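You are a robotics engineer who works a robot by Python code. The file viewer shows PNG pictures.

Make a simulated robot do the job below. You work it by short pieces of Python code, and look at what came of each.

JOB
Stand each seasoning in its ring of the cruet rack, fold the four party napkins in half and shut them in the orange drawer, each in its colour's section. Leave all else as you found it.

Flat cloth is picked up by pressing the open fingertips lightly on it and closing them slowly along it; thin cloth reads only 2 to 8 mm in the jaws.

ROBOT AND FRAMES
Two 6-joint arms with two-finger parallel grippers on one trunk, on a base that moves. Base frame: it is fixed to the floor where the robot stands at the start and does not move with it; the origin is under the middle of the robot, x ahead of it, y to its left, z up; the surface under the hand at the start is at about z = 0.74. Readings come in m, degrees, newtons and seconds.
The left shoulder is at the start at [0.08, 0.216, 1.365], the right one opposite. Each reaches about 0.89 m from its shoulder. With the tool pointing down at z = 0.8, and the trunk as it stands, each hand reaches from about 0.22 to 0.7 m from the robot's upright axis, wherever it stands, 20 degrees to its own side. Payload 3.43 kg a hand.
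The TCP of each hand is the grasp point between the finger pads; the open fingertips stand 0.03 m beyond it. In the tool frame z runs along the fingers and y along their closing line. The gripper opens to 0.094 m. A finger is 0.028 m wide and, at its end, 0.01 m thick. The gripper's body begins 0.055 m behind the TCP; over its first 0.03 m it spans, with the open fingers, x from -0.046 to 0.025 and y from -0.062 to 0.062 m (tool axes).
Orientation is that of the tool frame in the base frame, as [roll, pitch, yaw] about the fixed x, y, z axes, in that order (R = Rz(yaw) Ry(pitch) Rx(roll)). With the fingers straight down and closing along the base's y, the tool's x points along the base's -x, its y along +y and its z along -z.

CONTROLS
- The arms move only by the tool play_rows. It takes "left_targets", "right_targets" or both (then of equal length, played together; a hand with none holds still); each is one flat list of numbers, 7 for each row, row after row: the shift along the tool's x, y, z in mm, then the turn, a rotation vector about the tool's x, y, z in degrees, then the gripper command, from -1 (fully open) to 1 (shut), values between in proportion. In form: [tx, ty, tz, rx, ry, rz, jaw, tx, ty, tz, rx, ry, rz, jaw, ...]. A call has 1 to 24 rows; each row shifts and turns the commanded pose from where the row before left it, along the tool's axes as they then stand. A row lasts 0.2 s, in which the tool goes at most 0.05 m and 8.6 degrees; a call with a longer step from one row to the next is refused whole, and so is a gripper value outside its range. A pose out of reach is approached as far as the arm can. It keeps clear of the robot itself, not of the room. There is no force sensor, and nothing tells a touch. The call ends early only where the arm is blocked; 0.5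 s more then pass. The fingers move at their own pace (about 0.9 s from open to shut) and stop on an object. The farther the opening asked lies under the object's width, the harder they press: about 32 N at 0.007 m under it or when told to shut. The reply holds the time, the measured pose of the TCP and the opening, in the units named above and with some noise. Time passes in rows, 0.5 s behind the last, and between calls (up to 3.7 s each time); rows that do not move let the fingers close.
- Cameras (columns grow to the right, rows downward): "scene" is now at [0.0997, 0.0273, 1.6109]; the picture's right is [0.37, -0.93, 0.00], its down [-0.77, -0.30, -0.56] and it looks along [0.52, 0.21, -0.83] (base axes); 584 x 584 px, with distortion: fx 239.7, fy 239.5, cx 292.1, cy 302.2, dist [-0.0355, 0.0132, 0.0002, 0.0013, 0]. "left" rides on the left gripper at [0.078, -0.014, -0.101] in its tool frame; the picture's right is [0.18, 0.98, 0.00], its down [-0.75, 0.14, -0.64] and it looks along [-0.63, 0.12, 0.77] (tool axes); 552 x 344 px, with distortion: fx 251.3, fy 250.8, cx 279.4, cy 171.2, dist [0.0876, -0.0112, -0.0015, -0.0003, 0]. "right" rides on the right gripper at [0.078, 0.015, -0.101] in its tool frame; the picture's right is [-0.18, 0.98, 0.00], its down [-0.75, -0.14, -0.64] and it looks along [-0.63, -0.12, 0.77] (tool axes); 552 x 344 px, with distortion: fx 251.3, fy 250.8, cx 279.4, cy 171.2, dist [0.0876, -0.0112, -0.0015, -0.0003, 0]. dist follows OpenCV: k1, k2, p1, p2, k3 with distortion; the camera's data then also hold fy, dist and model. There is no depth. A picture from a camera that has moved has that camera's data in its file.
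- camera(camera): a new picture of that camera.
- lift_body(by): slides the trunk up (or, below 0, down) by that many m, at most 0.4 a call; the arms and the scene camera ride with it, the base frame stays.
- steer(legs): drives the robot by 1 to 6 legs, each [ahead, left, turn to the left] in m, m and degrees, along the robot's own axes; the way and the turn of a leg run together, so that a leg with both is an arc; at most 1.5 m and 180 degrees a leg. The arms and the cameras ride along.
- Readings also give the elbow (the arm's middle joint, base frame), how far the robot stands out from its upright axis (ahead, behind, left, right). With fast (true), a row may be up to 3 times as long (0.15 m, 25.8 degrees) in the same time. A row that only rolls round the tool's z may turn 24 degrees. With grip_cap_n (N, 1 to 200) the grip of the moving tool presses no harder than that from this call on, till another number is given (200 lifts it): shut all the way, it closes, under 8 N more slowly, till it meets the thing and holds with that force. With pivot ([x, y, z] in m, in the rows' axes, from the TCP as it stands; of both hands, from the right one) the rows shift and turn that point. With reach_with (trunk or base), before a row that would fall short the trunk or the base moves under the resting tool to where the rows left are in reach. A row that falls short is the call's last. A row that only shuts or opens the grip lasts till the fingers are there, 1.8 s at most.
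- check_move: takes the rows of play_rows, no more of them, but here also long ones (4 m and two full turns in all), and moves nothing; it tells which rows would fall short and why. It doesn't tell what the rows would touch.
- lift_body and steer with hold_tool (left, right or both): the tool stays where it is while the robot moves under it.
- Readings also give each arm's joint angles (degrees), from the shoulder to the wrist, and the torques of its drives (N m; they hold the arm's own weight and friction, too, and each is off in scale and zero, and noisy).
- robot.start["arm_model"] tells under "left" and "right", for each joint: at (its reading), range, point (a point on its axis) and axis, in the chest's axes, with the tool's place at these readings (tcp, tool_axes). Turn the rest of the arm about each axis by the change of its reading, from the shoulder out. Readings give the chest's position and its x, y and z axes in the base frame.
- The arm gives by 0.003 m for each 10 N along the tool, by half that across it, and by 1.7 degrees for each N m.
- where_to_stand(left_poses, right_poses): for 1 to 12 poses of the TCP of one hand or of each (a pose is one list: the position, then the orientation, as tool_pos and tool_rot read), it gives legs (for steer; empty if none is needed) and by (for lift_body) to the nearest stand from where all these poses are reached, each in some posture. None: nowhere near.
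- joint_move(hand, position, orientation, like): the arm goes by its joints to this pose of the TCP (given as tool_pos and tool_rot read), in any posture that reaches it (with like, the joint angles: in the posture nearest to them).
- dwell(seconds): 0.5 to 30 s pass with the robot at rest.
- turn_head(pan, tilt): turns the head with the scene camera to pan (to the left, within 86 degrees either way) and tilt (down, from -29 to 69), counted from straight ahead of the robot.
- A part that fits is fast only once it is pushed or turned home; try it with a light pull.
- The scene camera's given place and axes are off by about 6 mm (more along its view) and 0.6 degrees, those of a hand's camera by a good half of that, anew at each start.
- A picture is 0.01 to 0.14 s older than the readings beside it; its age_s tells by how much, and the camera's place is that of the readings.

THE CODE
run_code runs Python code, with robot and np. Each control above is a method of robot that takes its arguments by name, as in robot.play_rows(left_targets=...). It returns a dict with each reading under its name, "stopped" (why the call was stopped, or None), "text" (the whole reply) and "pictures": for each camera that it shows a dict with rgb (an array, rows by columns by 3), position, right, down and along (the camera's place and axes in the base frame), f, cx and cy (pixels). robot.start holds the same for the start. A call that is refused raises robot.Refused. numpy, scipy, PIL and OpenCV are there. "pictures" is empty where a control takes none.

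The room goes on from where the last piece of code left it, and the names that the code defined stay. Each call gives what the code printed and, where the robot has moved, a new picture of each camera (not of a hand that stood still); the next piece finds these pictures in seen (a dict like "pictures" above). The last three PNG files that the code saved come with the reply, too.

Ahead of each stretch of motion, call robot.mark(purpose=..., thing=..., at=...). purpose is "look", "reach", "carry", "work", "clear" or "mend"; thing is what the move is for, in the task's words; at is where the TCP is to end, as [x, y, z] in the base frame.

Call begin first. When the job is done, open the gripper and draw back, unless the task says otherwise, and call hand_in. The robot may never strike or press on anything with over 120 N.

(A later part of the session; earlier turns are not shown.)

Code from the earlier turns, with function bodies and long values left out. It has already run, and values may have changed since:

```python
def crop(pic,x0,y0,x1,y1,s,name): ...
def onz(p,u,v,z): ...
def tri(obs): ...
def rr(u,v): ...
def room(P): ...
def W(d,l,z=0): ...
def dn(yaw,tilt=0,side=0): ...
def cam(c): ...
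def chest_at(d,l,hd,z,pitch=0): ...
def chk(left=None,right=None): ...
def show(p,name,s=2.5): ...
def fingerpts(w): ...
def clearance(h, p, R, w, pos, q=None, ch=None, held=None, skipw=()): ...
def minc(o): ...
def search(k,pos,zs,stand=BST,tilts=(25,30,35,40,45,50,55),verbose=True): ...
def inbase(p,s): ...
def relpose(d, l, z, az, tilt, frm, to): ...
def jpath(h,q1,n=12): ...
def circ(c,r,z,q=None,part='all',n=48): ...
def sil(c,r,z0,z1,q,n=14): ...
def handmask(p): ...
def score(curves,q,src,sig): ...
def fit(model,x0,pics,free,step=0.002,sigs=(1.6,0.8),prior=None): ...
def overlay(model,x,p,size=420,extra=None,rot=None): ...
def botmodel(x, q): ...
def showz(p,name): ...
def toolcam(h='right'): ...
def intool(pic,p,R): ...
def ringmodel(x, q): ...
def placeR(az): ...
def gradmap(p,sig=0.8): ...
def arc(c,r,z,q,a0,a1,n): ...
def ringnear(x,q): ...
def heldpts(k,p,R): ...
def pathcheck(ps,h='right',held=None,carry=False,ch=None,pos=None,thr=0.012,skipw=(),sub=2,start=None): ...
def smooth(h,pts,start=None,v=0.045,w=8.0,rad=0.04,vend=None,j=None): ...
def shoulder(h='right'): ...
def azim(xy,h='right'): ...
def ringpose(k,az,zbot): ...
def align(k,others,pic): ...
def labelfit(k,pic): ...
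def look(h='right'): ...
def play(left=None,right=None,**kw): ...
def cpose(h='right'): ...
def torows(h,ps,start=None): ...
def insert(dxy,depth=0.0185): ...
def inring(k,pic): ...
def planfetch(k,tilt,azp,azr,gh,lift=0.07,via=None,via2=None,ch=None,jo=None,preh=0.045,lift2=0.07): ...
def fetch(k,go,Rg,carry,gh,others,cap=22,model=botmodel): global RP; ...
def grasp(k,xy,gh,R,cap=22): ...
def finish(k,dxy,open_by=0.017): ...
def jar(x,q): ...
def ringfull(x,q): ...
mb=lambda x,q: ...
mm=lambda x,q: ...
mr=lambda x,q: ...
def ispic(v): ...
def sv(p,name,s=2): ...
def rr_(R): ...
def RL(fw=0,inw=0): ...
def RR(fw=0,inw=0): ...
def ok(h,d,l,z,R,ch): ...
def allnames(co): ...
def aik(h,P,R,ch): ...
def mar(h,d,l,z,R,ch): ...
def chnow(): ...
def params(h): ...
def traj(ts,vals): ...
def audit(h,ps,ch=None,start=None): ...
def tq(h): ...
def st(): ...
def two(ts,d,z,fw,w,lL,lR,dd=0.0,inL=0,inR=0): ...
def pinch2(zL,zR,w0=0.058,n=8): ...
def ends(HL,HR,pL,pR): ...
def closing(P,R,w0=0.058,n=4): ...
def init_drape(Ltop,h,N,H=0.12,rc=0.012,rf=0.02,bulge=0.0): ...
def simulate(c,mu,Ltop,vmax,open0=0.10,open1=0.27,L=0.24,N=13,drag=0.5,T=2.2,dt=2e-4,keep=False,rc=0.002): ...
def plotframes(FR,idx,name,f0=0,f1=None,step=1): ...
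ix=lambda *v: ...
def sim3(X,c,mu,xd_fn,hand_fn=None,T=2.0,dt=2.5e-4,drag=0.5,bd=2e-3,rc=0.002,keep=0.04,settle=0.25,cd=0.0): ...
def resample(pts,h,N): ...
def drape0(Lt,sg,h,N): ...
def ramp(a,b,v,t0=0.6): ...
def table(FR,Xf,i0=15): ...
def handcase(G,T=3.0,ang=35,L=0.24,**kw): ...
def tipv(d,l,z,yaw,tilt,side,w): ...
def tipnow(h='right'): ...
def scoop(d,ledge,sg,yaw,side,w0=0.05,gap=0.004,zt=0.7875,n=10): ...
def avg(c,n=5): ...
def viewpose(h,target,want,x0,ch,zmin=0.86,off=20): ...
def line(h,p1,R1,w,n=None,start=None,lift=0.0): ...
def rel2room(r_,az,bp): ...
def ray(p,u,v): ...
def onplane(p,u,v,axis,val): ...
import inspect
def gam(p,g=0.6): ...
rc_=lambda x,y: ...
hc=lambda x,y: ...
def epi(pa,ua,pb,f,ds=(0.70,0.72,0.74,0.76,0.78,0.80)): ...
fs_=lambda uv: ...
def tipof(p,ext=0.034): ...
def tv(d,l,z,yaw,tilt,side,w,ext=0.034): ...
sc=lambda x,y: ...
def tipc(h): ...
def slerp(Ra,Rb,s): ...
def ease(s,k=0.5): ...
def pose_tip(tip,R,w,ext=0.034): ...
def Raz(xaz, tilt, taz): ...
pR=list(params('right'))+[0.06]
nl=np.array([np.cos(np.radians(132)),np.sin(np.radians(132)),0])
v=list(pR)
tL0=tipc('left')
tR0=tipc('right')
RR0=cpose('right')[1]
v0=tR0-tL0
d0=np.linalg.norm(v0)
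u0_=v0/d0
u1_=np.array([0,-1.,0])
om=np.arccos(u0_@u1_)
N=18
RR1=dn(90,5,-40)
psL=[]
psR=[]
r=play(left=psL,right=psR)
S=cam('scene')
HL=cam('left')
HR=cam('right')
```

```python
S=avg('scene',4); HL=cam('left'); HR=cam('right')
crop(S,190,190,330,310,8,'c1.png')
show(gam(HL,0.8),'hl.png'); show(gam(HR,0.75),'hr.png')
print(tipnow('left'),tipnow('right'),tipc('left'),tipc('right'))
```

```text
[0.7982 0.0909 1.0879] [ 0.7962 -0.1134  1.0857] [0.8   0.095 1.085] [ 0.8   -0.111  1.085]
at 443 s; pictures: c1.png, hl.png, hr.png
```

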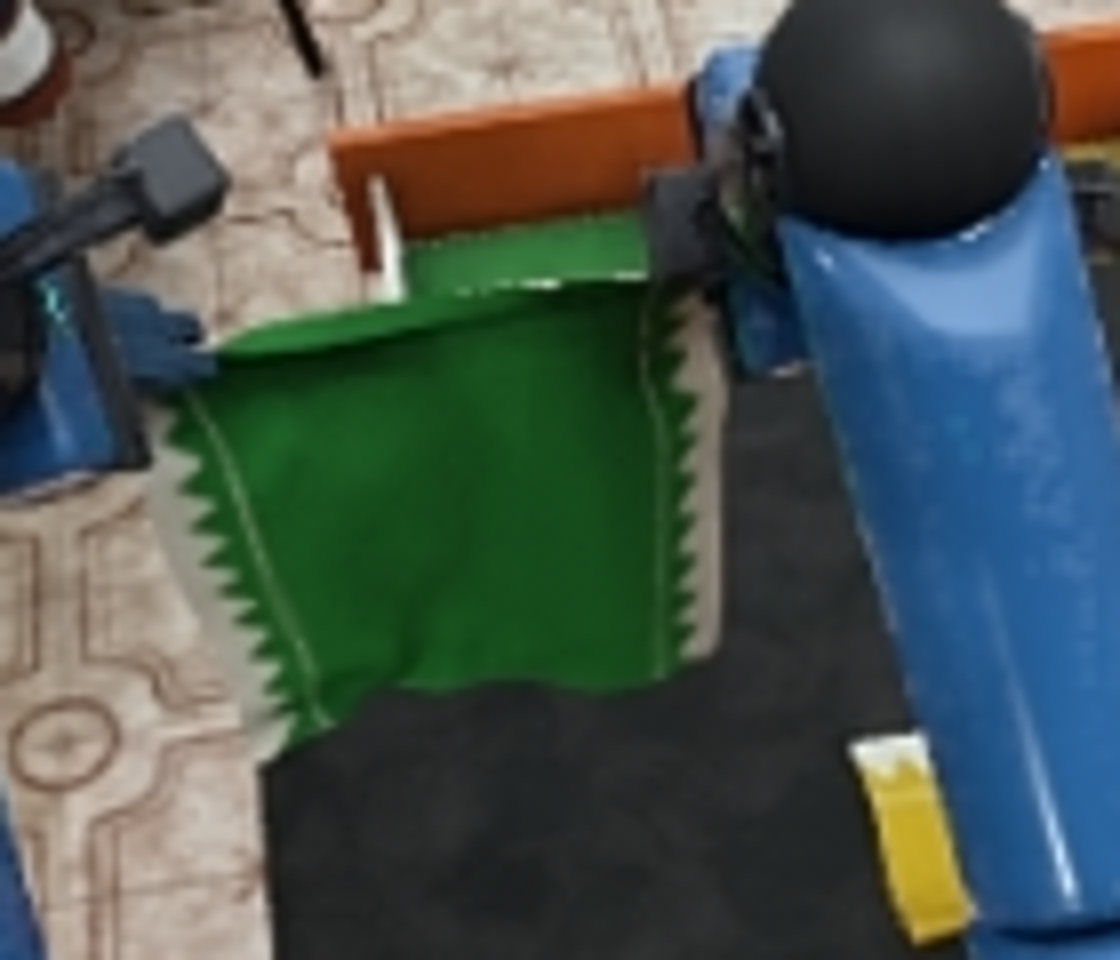

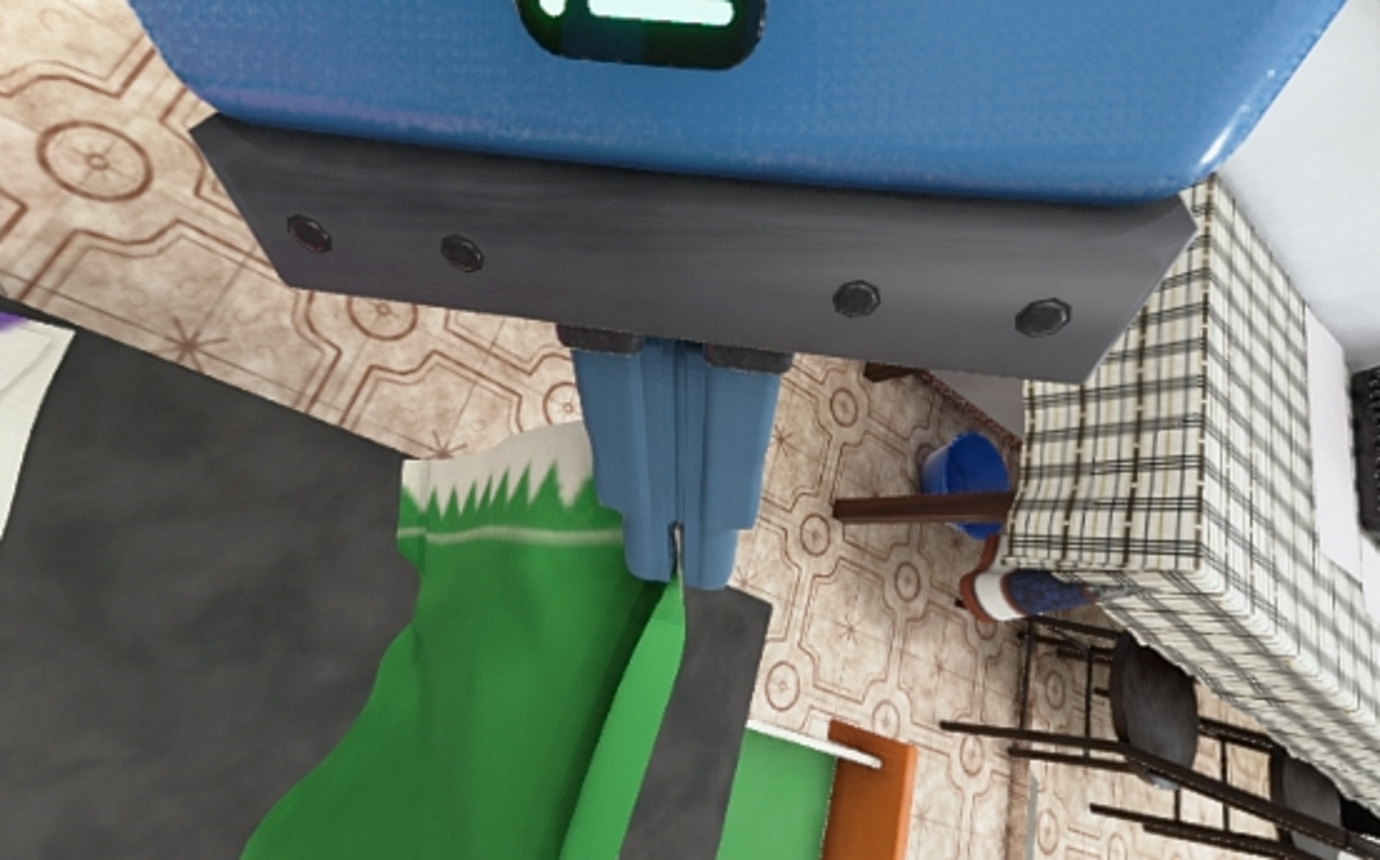

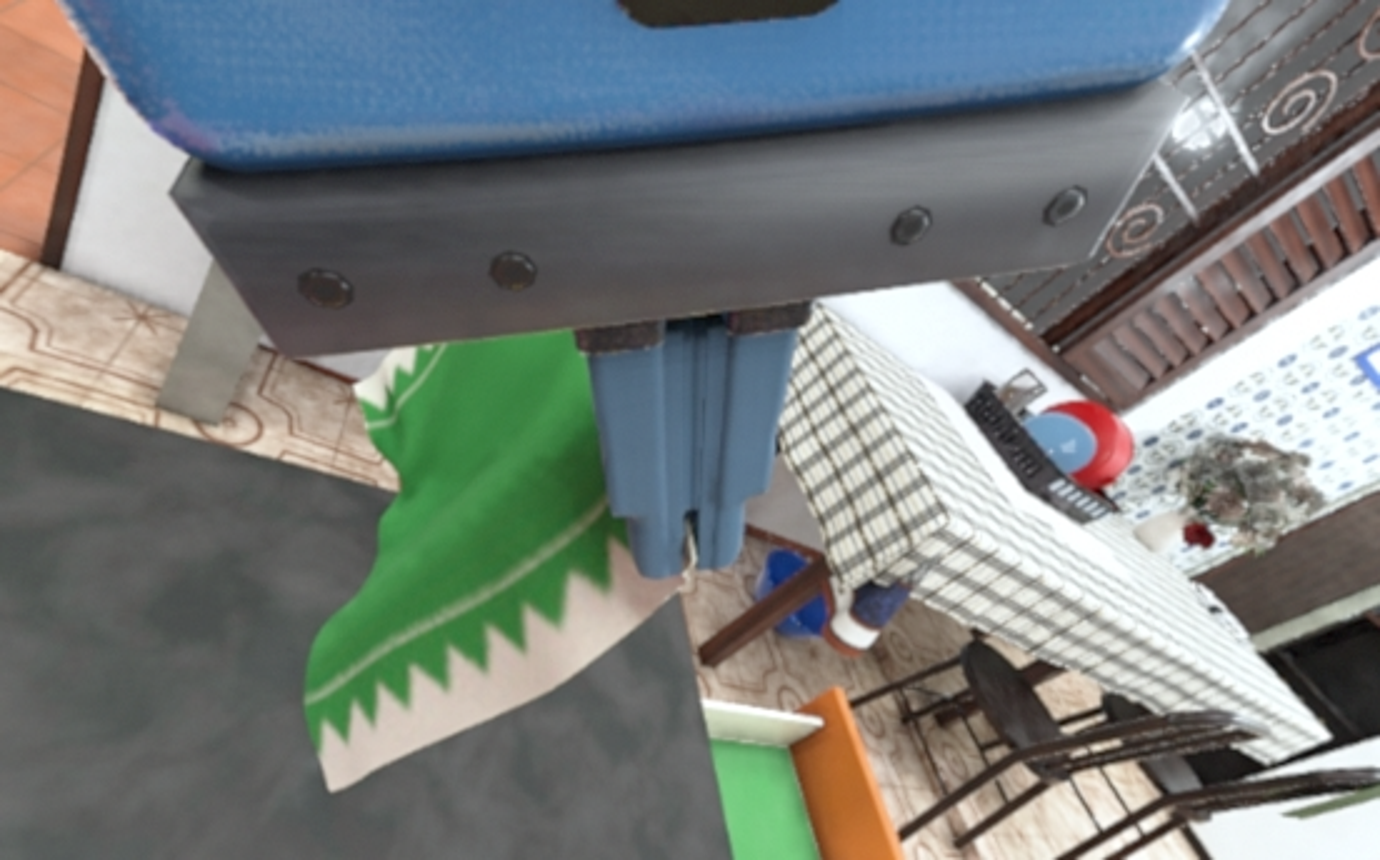

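```python
sc=lambda x,y:(190+x/8-0.5,190+y/8-0.5)
o=tri([(S,*sc(254,770)),(HL,*rr(402,461)),(HR,*rr(354,383))]); print('A',room(o[0]),o[1:])
o=tri([(S,*sc(718,655)),(HR,*rr(331,793))]); print('B',room(o[0]),o[1:])
o=tri([(S,*sc(380,686)),(HL,*rr(419,578))]); print('w1',room(o[0]),o[1:])
o=tri([(S,*sc(600,695)),(HR,*rr(312,650))]); print('w2',room(o[0]),o[1:])
```

```text
A [0.7565 0.1137 0.8889] ([array([ 0.2, -1. ]), array([-1. ,  2.3]), array([ 2.7, -1. ])],)
B [ 0.7954 -0.0958  0.8595] ([array([-0.6, -0.5]), array([ 3.1, -2.8])],)
w1 [0.7875 0.0598 0.8859] ([array([-0.9,  0.3]), array([ 0.7, -2.9])],)
w2 [ 0.775  -0.0394  0.8687] ([array([-0.1, -0.1]), array([ 0.4, -0.3])],)
at 443 s; pictures: none, as the robot has not moved
```

```python
def both_tip(ts,dz,lL=0.088,lR=-0.124,off=None,fw=None,inw=None,w=None):
    VL=[];VR=[]
    pl=params('left'); pr=params('right')
    VL=[list(pl)+[0]]; VR=[list(pr)+[0]]
    for i,(d,z) in enumerate(dz):
        od,oz=off[i]
        VL.append(tv(d,lL,z,90,-inw[i],-fw[i],w[i])); VR.append(tv(d+od,lR,z+oz,90,5,-fw[i],w[i]))
    return traj([0]+ts,VL),traj([0]+ts,VR)
print(params('left'))
psL,psR=both_tip([5,8,11,14,18],[(0.885,1.025),(0.85,0.992),(0.785,0.965),(0.725,0.93),(0.675,0.895)],
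   off=[(0,0.018),(0,0.018),(-0.005,0.016),(-0.008,0.012),(-0.01,0.010)],fw=[42,42,40,38,34],inw=[22,20,20,20,20],w=[0]*5)
audit('left',psL); audit('right',psR); print(chk(left=psL,right=psR)); print([p[2] for p in psL[:2]])
```

```text
[  0.779        0.1057       1.1095      98.31084699 -23.67329543
 -38.23914387]
left 18 rows; step 0.034 m 2.7 deg; margin (7.9, 'q2', 17) end q [  7. -10.   0. 124.  18. -79.  91.]
right 18 rows; step 0.032 m 1.1 deg; margin (15.2, 'q2', 17) end q [-26.   4.   0. 114.  -3. -83. -78.]
every row is in reach
[1.0, 1.0]
at 443 s; pictures: scene
```

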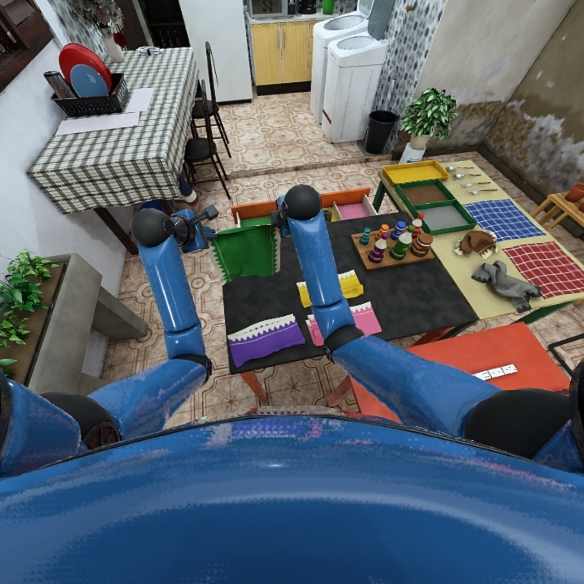

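```python
robot.mark(purpose='work',thing='green napkin',at=list(psR[-1][0]))
r=play(left=psL,right=psR); print(r['bad'], st())
S=cam('scene'); HL=cam('left'); HR=cam('right')
crop(S,190,220,330,340,8,'c1.png')
show(gam(HL,0.8),'hl.png'); show(gam(HR,0.75),'hr.png')
```

```text
False l z 0.9203 w 0.0020 tq [5.86 6.99 0.83] | r z 0.9311 w 0.0019 tq [10.88  6.72  0.33]
at 447 s; pictures: scene, right, left, c1.png, hl.png, hr.png
```

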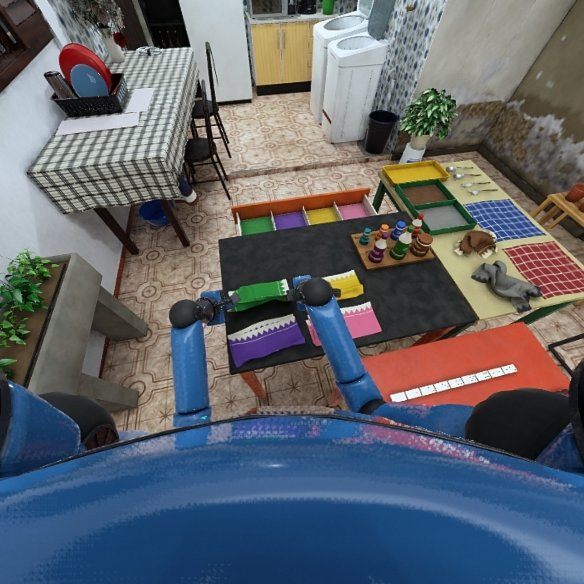

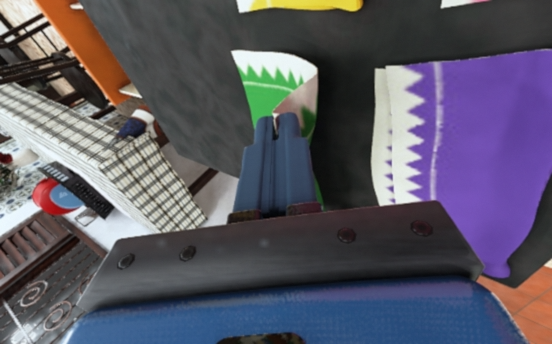

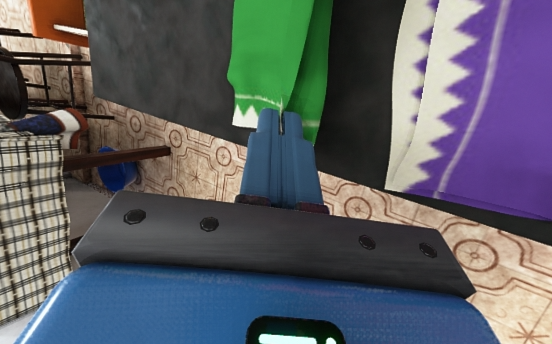

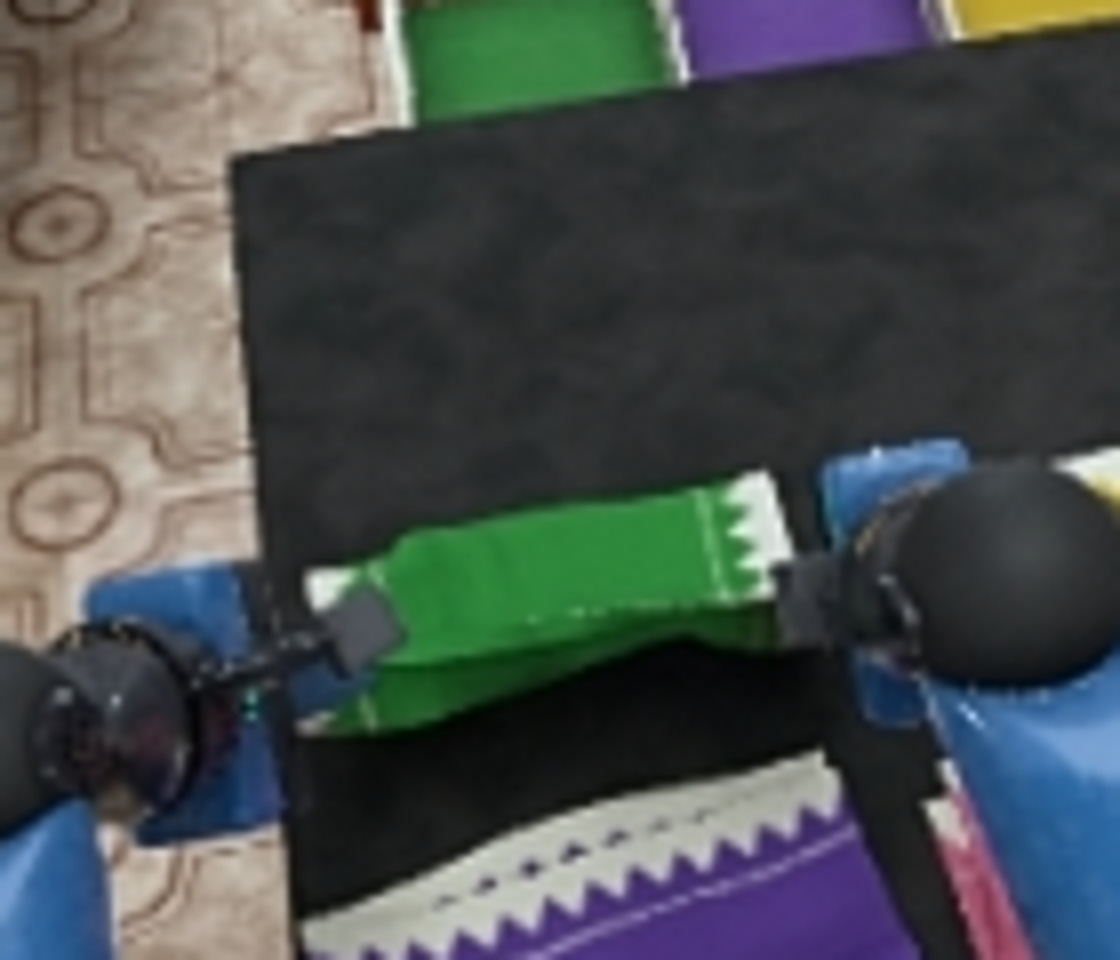

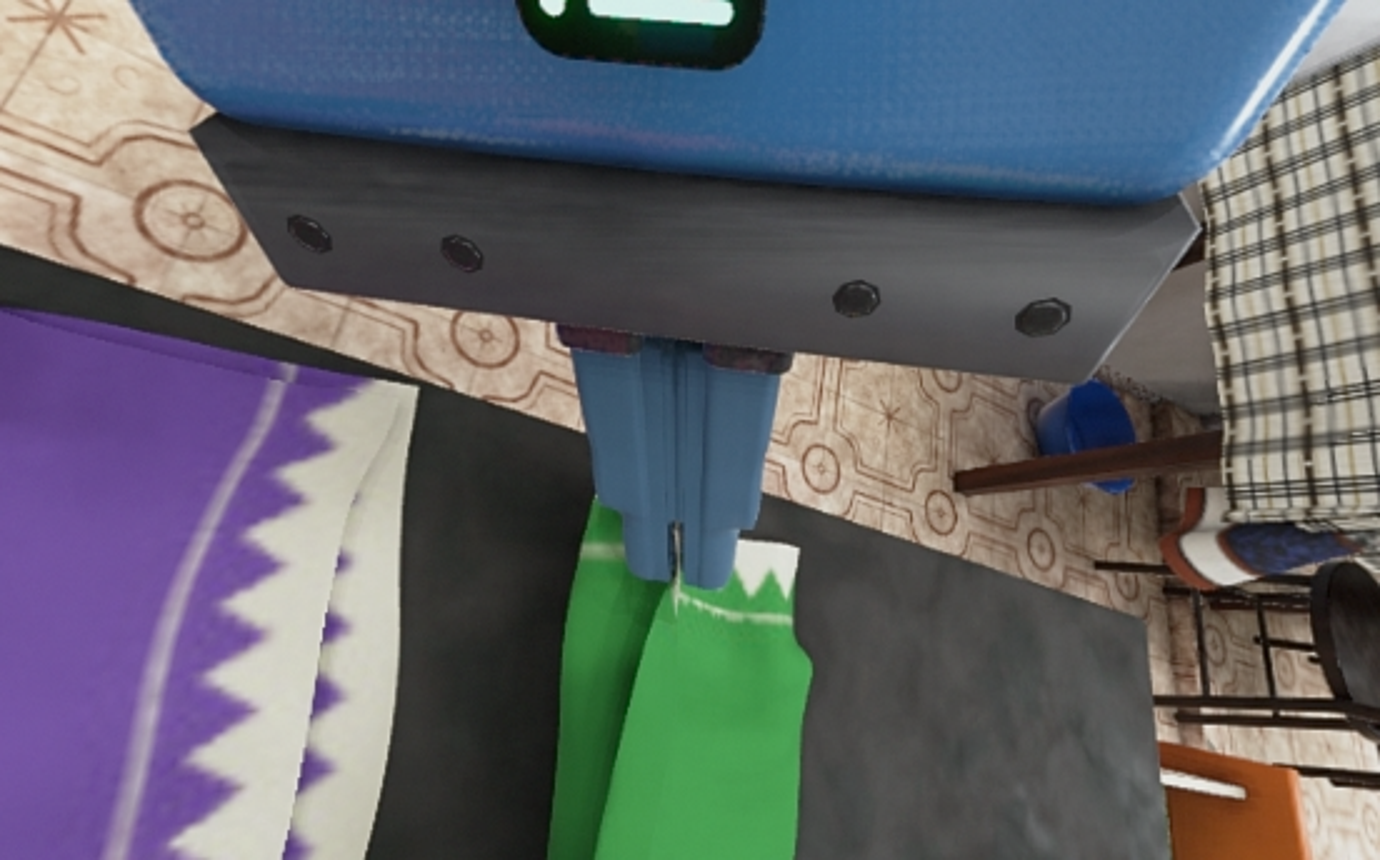

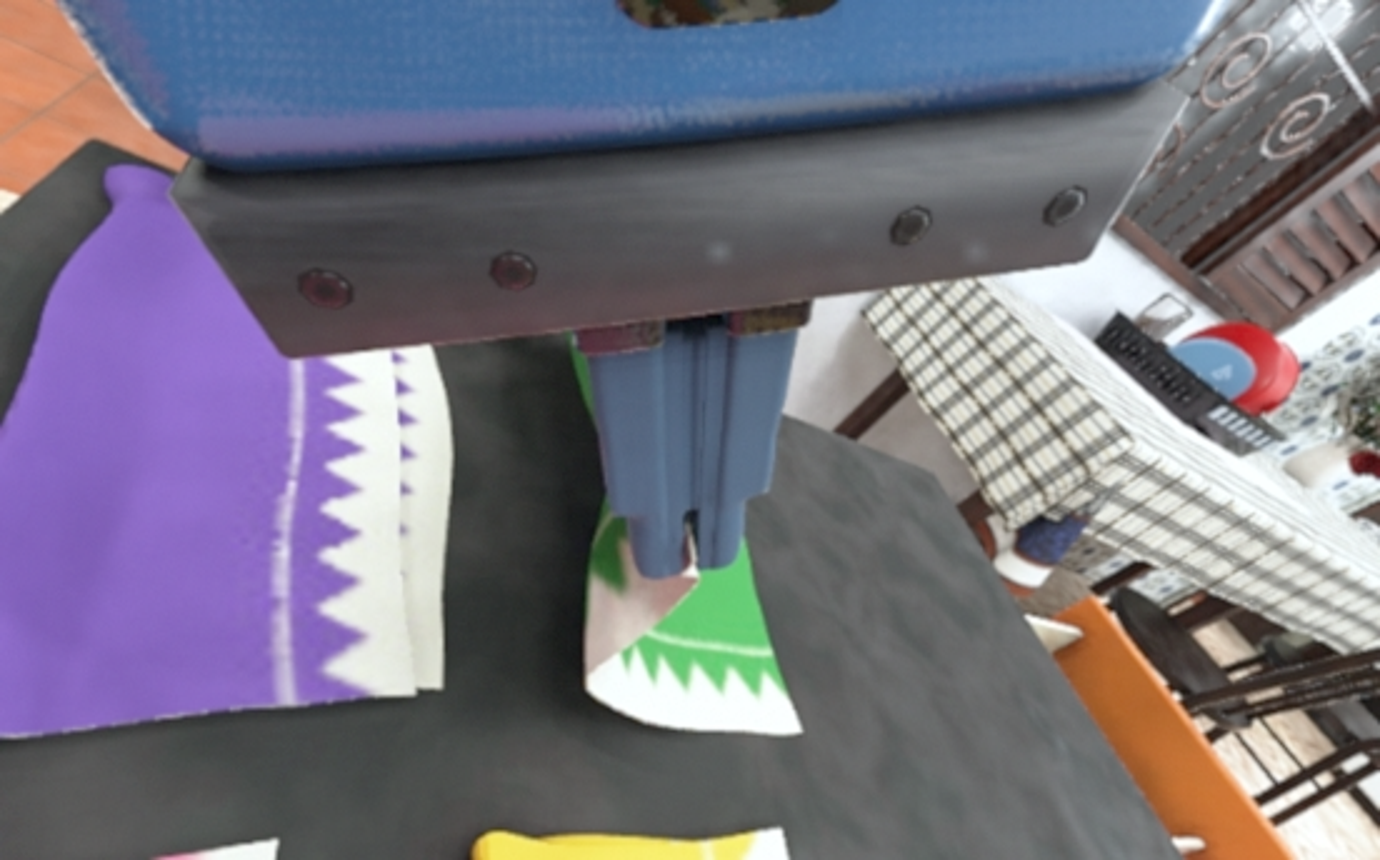

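```python
sc=lambda x,y:(190+x/8-0.5,220+y/8-0.5)
print('A',room(onz(HL,*rr(799,547),0.793)),room(onz(S,*sc(305,573),0.793)))
print('B',room(onz(HR,*rr(802,735),0.793)),room(onz(S,*sc(767,470),0.793)))
print('mid',room(onz(S,*sc(550,507),0.793)),room(onz(HL,*rr(797,800),0.793)))
print(tipnow('left'),tipnow('right'))
```

```text
A [0.7915 0.1101 0.793 ] [0.792  0.1111 0.793 ]
B [ 0.8037 -0.1249  0.793 ] [ 0.8037 -0.1221  0.793 ]
mid [ 0.8048 -0.0119  0.793 ] [0.8039 0.0064 0.793 ]
[0.6709 0.0831 0.897 ] [ 0.663  -0.126   0.9064]
at 447 s; pictures: none, as the robot has not moved
```

```python
psL,psR=both_tip([3,6,9],[(0.715,0.876),(0.755,0.845),(0.777,0.807)],lL=0.086,lR=-0.121,
   off=[(-0.005,0.006),(0.0,0.003),(0.004,0.0)],fw=[28,22,17],inw=[20,18,16],w=[0]*3)
audit('left',psL); audit('right',psR)
robot.mark(purpose='work',thing='green napkin',at=list(psR[-1][0]))
r=play(left=psL,right=psR); print(r['bad'], st())
S=cam('scene'); HL=cam('left'); HR=cam('right')
crop(S,190,220,330,340,8,'c1.png')
show(gam(HL,0.8),'hl.png'); show(gam(HR,0.75),'hr.png')
```

```text
left 9 rows; step 0.018 m 2.2 deg; margin (11.1, 'q2', 0) end q [  7.  13.   0.  87.  14. -83.  93.]
right 9 rows; step 0.020 m 2.0 deg; margin (14.2, 'q4', 8) end q [-21.  31.   0.  62.   2. -76. -82.]
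False l z 0.8368 w 0.0020 tq [13.41  7.15  0.28] | r z 0.8376 w 0.0019 tq [19.04  6.89  0.26]
at 449 s; pictures: scene, right, left, c1.png, hl.png, hr.png
```

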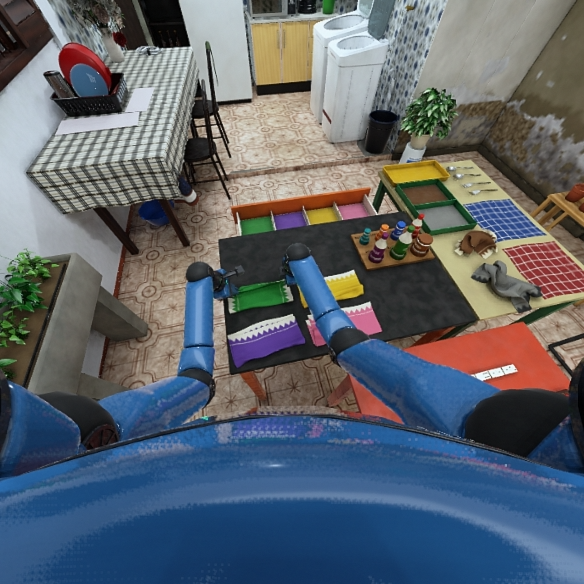

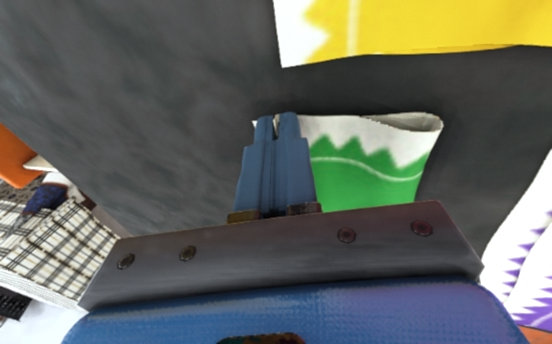

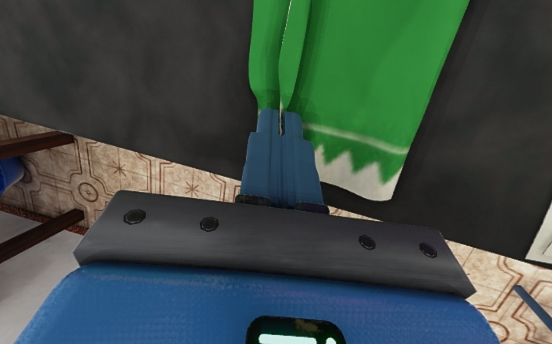

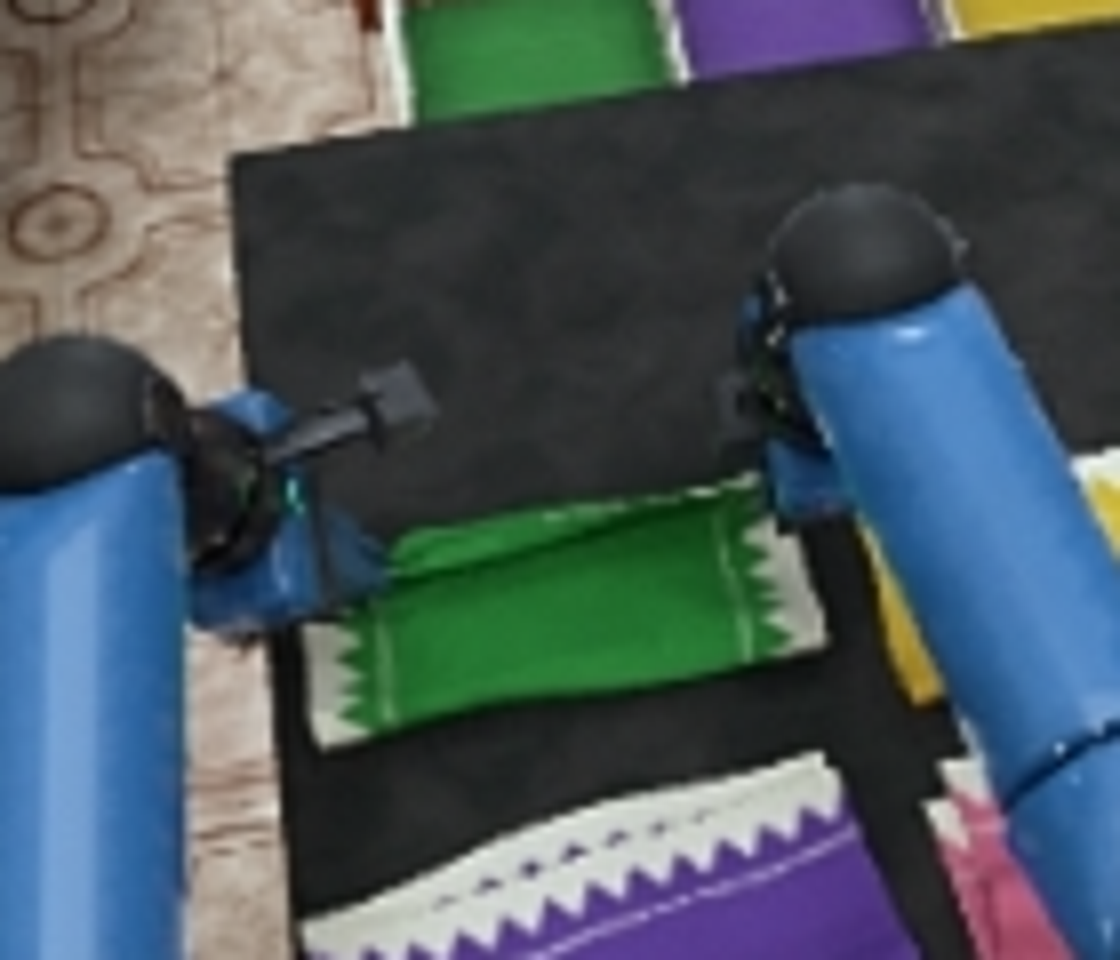

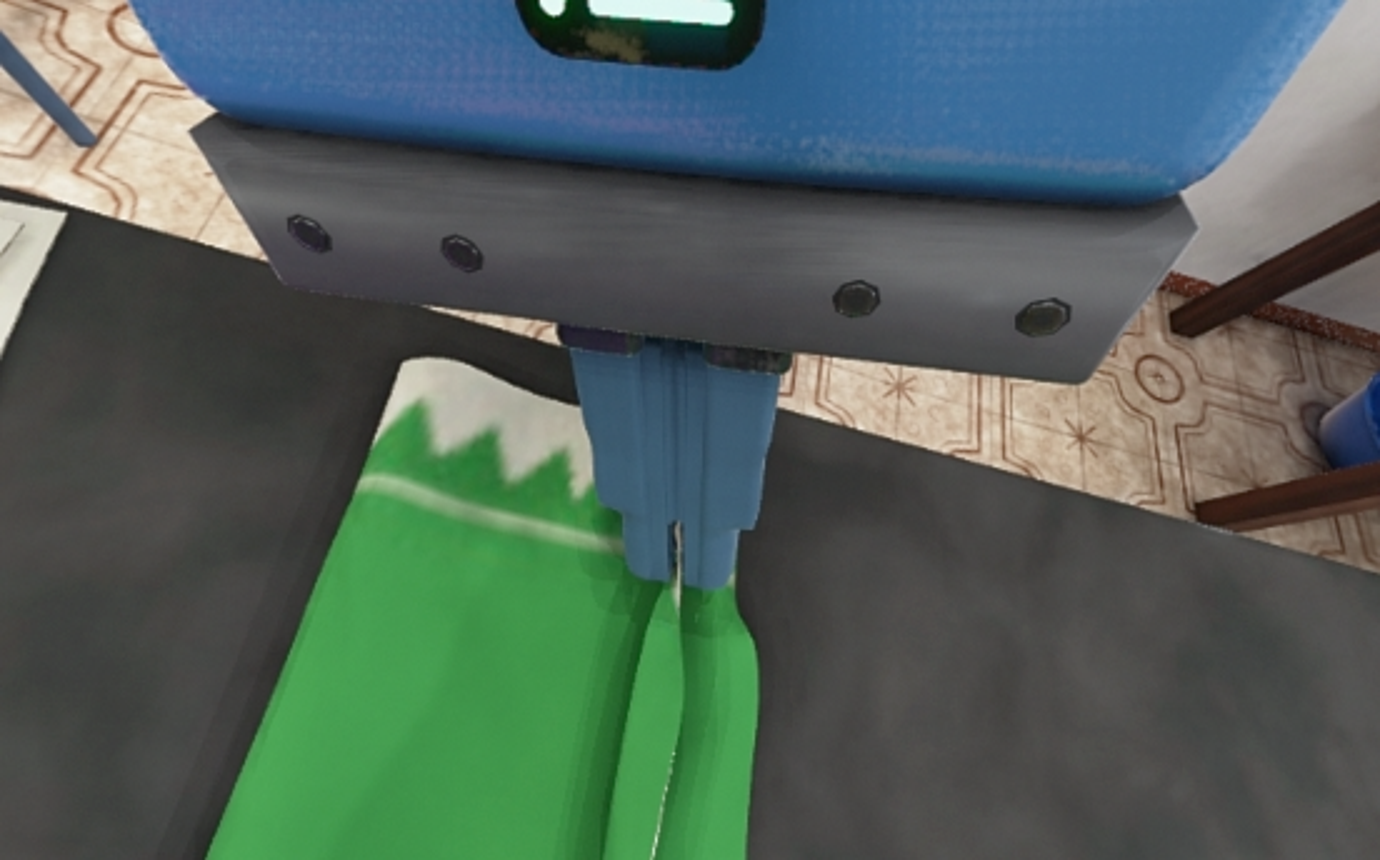

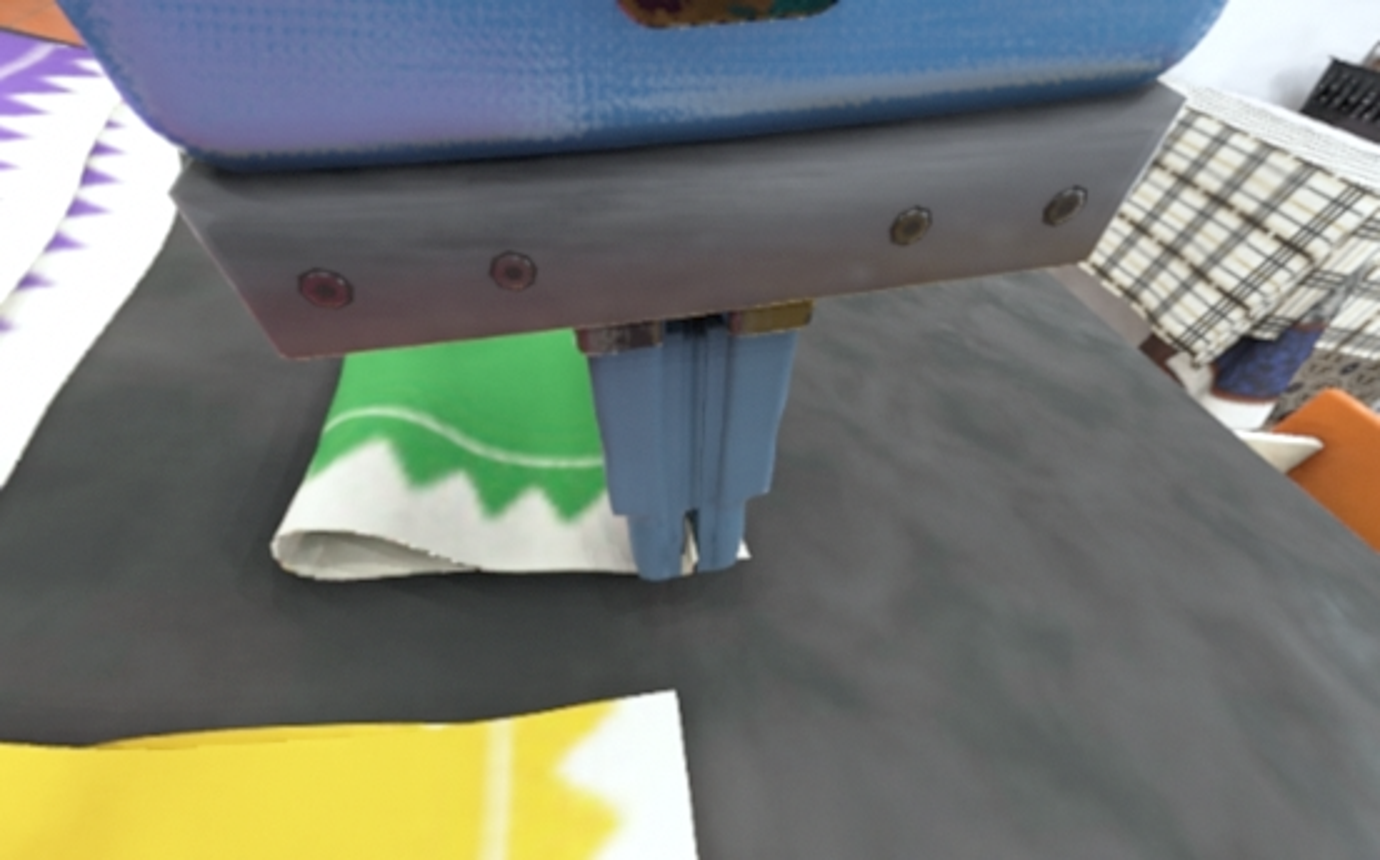

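```python
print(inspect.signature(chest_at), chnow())
M={'purple':(0.52,-0.127),'pink':(0.505,-0.415),'yellow':(0.66,-0.41),'green':(0.685,-0.125)}
def mtip(h,tip,R,ch):
    P=W(*tip)-R[:,2]*0.032; m=mar(h,*room(P),R,ch); return '%5.1f q%d'%(m[0],m[1])
try:
    print(chest_at((0.148,0,-12),1.347))
except Exception as e: print('err',e)
```

```text
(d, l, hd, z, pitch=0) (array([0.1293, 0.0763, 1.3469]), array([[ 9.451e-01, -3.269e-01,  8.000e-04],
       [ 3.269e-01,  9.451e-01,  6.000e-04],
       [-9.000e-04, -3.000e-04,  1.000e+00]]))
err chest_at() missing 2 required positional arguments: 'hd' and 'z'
at 449 s; pictures: none, as the robot has not moved
```

```python
for nm,(d,l) in M.items():
    print(nm)
    for hd in (-12,-22,-32):
      for zs in (1.347,1.28):
        ch=chest_at(0.148,0,hd,zs)
        print('  hd',hd,zs,'pinch v',mtip('left',(d+0.01,l+0.02,0.79),dn(90,0,0),ch),'t15',mtip('left',(d+0.01,l+0.02,0.79),dn(90,-15,0),ch),'t25',mtip('left',(d+0.01,l+0.02,0.79),dn(90,-25,0),ch),
          '| lift',mtip('left',(d+0.08,l+0.02,0.89),dn(90,-28,0),ch),'y-30',mtip('left',(d+0.08,l+0.02,0.89),dn(60,-28,0),ch),
          '| clamp90',mtip('right',(d+0.09,l+0.02,0.845),dn(90,52,0),ch),'60',mtip('right',(d+0.09,l+0.02,0.845),dn(60,52,0),ch))
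```

```text
purple
  hd -12 1.347 pinch v  12.0 q6 t15  17.7 q2 t25  13.6 q2 | lift  14.6 q6 y-30   3.5 q6 | clamp90  15.2 q6 60   8.5 q2
  hd -12 1.28 pinch v   0.3 q6 t15  10.8 q6 t25  15.4 q2 | lift   3.8 q6 y-30  -5.9 q6 | clamp90   8.1 q6 60   9.9 q2
  hd -22 1.347 pinch v  10.9 q6 t15  11.5 q2 t25   7.3 q2 | lift  13.1 q6 y-30   1.2 q6 | clamp90  17.7 q6 60  14.8 q2
  hd -22 1.28 pinch v  -1.1 q6 t15  10.3 q6 t25   9.1 q2 | lift   1.9 q6 y-30  -8.6 q6 | clamp90  10.5 q6 60  16.0 q2
  hd -32 1.347 pinch v  10.4 q6 t15   5.1 q2 t25   0.9 q2 | lift  11.8 q6 y-30  -1.0 q6 | clamp90  12.3 q4 60  21.2 q2
  hd -32 1.28 pinch v  -1.9 q6 t15   7.5 q2 t25   2.7 q2 | lift   0.0 q6 y-30 -11.2 q6 | clamp90  12.8 q6 60  22.2 q2
pink
  hd -12 1.347 pinch v -35.8 q4 t15 -10.8 q4 t25   3.1 q4 | lift  12.9 q4 y-30  -8.1 q4 | clamp90  -0.4 q6 60  10.7 q6
  hd -12 1.28 pinch v -35.8 q4 t15   6.7 q4 t25  17.3 q4 | lift  21.7 q4 y-30   4.5 q4 | clamp90 -10.1 q6 60   3.6 q6
  hd -22 1.347 pinch v -30.2 q4 t15   6.7 q4 t25  16.2 q4 | lift  23.2 q7 y-30  10.7 q4 | clamp90 -17.9 q4 60  15.0 q6
  hd -22 1.28 pinch v  -2.0 q4 t15  14.5 q7 t25  16.3 q7 | lift  20.6 q7 y-30  18.9 q6 | clamp90  -4.8 q6 60   7.7 q6
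  hd -32 1.347 pinch v   0.1 q4 t15  13.7 q7 t25  16.3 q7 | lift  21.3 q7 y-30  23.6 q6 | clamp90 -35.8 q4 60  10.1 q4
  hd -32 1.28 pinch v  11.1 q7 t15  12.5 q7 t25  14.2 q7 | lift  18.8 q7 y-30  14.1 q6 | clamp90 -16.2 q4 60  11.7 q6
yellow
  hd -12 1.347 pinch v -35.8 q4 t15 -35.8 q4 t25 -35.8 q4 | lift -35.8 q4 y-30 -35.8 q4 | clamp90 -35.8 q4 60 -19.0 q4
  hd -12 1.28 pinch v -35.8 q4 t15 -35.8 q4 t25 -35.8 q4 | lift -35.8 q4 y-30 -35.8 q4 | clamp90 -35.8 q4 60   3.7 q4
  hd -22 1.347 pinch v -35.8 q4 t15 -35.8 q4 t25 -24.8 q4 | lift -15.9 q4 y-30 -35.8 q4 | clamp90 -35.8 q4 60 -35.8 q4
  hd -22 1.28 pinch v -35.8 q4 t15 -14.4 q4 t25   0.7 q4 | lift  -0.6 q4 y-30 -35.8 q4 | clamp90 -35.8 q4 60 -15.1 q4
  hd -32 1.347 pinch v -35.8 q4 t15  -9.4 q4 t25   2.3 q4 | lift   7.1 q4 y-30 -30.3 q4 | clamp90 -35.8 q4 60 -35.8 q4
  hd -32 1.28 pinch v -22.1 q4 t15   7.6 q4 t25  16.7 q4 | lift  16.7 q4 y-30  -6.5 q4 | clamp90 -35.8 q4 60 -35.8 q4
green
  hd -12 1.347 pinch v  18.1 q4 t15  26.2 q4 t25  28.2 q4 | lift  20.9 q6 y-30   7.3 q4 | clamp90 -35.8 q4 60  16.0 q4
  hd -12 1.28 pinch v   9.5 q6 t15  15.3 q6 t25  20.1 q6 | lift  11.6 q6 y-30   4.9 q6 | clamp90  -7.7 q4 60  28.6 q4
  hd -22 1.347 pinch v  17.0 q6 t15  23.4 q6 t25  28.0 q6 | lift  16.8 q6 y-30   8.5 q6 | clamp90 -35.8 q4 60   1.4 q4
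  hd -22 1.28 pinch v   5.6 q6 t15  12.2 q6 t25  17.2 q6 | lift   7.4 q6 y-30  -0.6 q6 | clamp90 -35.8 q4 60  16.6 q4
  hd -32 1.347 pinch v  14.2 q6 t15  20.9 q6 t25  23.8 q2 | lift  13.2 q6 y-30   3.9 q6 | clamp90 -35.8 q4 60 -27.3 q4
  hd -32 1.28 pinch v   2.7 q6 t15   9.6 q6 t25  14.7 q6 | lift   3.6 q6 y-30  -5.1 q6 | clamp90 -35.8 q4 60   0.7 q4
at 449 s; pictures: none, as the robot has not moved
```

```python
pl=list(params('left')); pr=list(params('right')); tl=tipc('left'); tr=tipc('right')
VL=[pl+[0],pl+[0.022],pl+[0.022],tv(tl[0]+0.026,tl[1],tl[2]+0.006,90,-16,-17,0.022),tv(tl[0]+0.03,tl[1]-0.01,0.865,90,-15,-17,0.03)]
VR=[pr+[0],pr+[0.022],pr+[0.022],tv(tr[0]+0.026,tr[1],tr[2]+0.006,90,5,-19,0.022),tv(tr[0]+0.028,tr[1]-0.01,0.865,90,10,-19,0.03)]
ts=[0,2,3,5,7]
VL+=[tv(0.68,0.0,0.895,90,-12,-6,0.04),tv(0.53,-0.105,0.845,90,-6,0,0.04)]
VR+=[tv(0.70,-0.20,0.90,87,33,-8,0.045),tv(0.60,-0.24,0.88,85,52,0,0.05)]
ts+=[12,17]
psL=traj(ts,VL); psR=traj(ts,VR)
audit('left',psL); audit('right',psR); print(chk(left=psL,right=psR))
```

```text
left 17 rows; step 0.043 m 2.9 deg; margin (2.9, 'q6', 13) end q [ -35.    5.    0.  109.    4. -109.  138.]
right 17 rows; step 0.033 m 5.7 deg; margin (1.8, 'q6', 16) end q [  14.   15.    0.   86.   53. -113.  -95.]
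every row is in reach
at 449 s; pictures: scene
```

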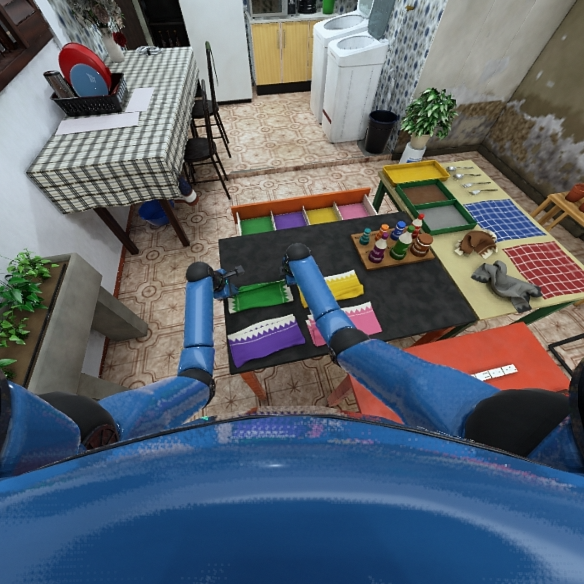

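```python
VL[-2:]=[tv(0.68,0.0,0.88,90,-14,-12,0.04),tv(0.53,-0.105,0.84,90,-8,0,0.04)]
VR[-2:]=[tv(0.70,-0.19,0.885,82,33,-8,0.045),tv(0.585,-0.225,0.868,75,52,0,0.05)]
psL=traj(ts,VL); psR=traj(ts,VR)
audit('left',psL); audit('right',psR)
robot.mark(purpose='clear',thing='green napkin',at=list(psR[6][0]))
r=play(left=psL[:7],right=psR[:7]); print(r['bad'], st())
robot.mark(purpose='reach',thing='purple napkin',at=list(psL[-1][0]))
r=play(left=psL[7:],right=psR[7:]); print(r['bad'], st())
S=cam('scene'); HL=cam('left'); HR=cam('right')
crop(S,210,260,350,380,8,'c1.png')
show(gam(HL,0.8),'hl.png'); show(gam(HR,0.75),'hr.png')
```

```text
left 17 rows; step 0.041 m 3.4 deg; margin (8.1, 'q6', 16) end q [ -34.    4.    0.  109.    6. -107.  138.]
right 17 rows; step 0.032 m 5.8 deg; margin (8.6, 'q4', 4) end q [  15.    6.    0.   95.   53. -106.  -88.]
False l z 0.8941 w 0.0298 tq [16.37  6.96  0.5 ] | r z 0.8942 w 0.0299 tq [20.23  6.57  0.56]
False l z 0.8725 w 0.0400 tq [11.15  6.91  0.19] | r z 0.8879 w 0.0497 tq [1.172e+01 6.090e+00 1.000e-02]
at 455 s; pictures: scene, right, left, c1.png, hl.png, hr.png
```

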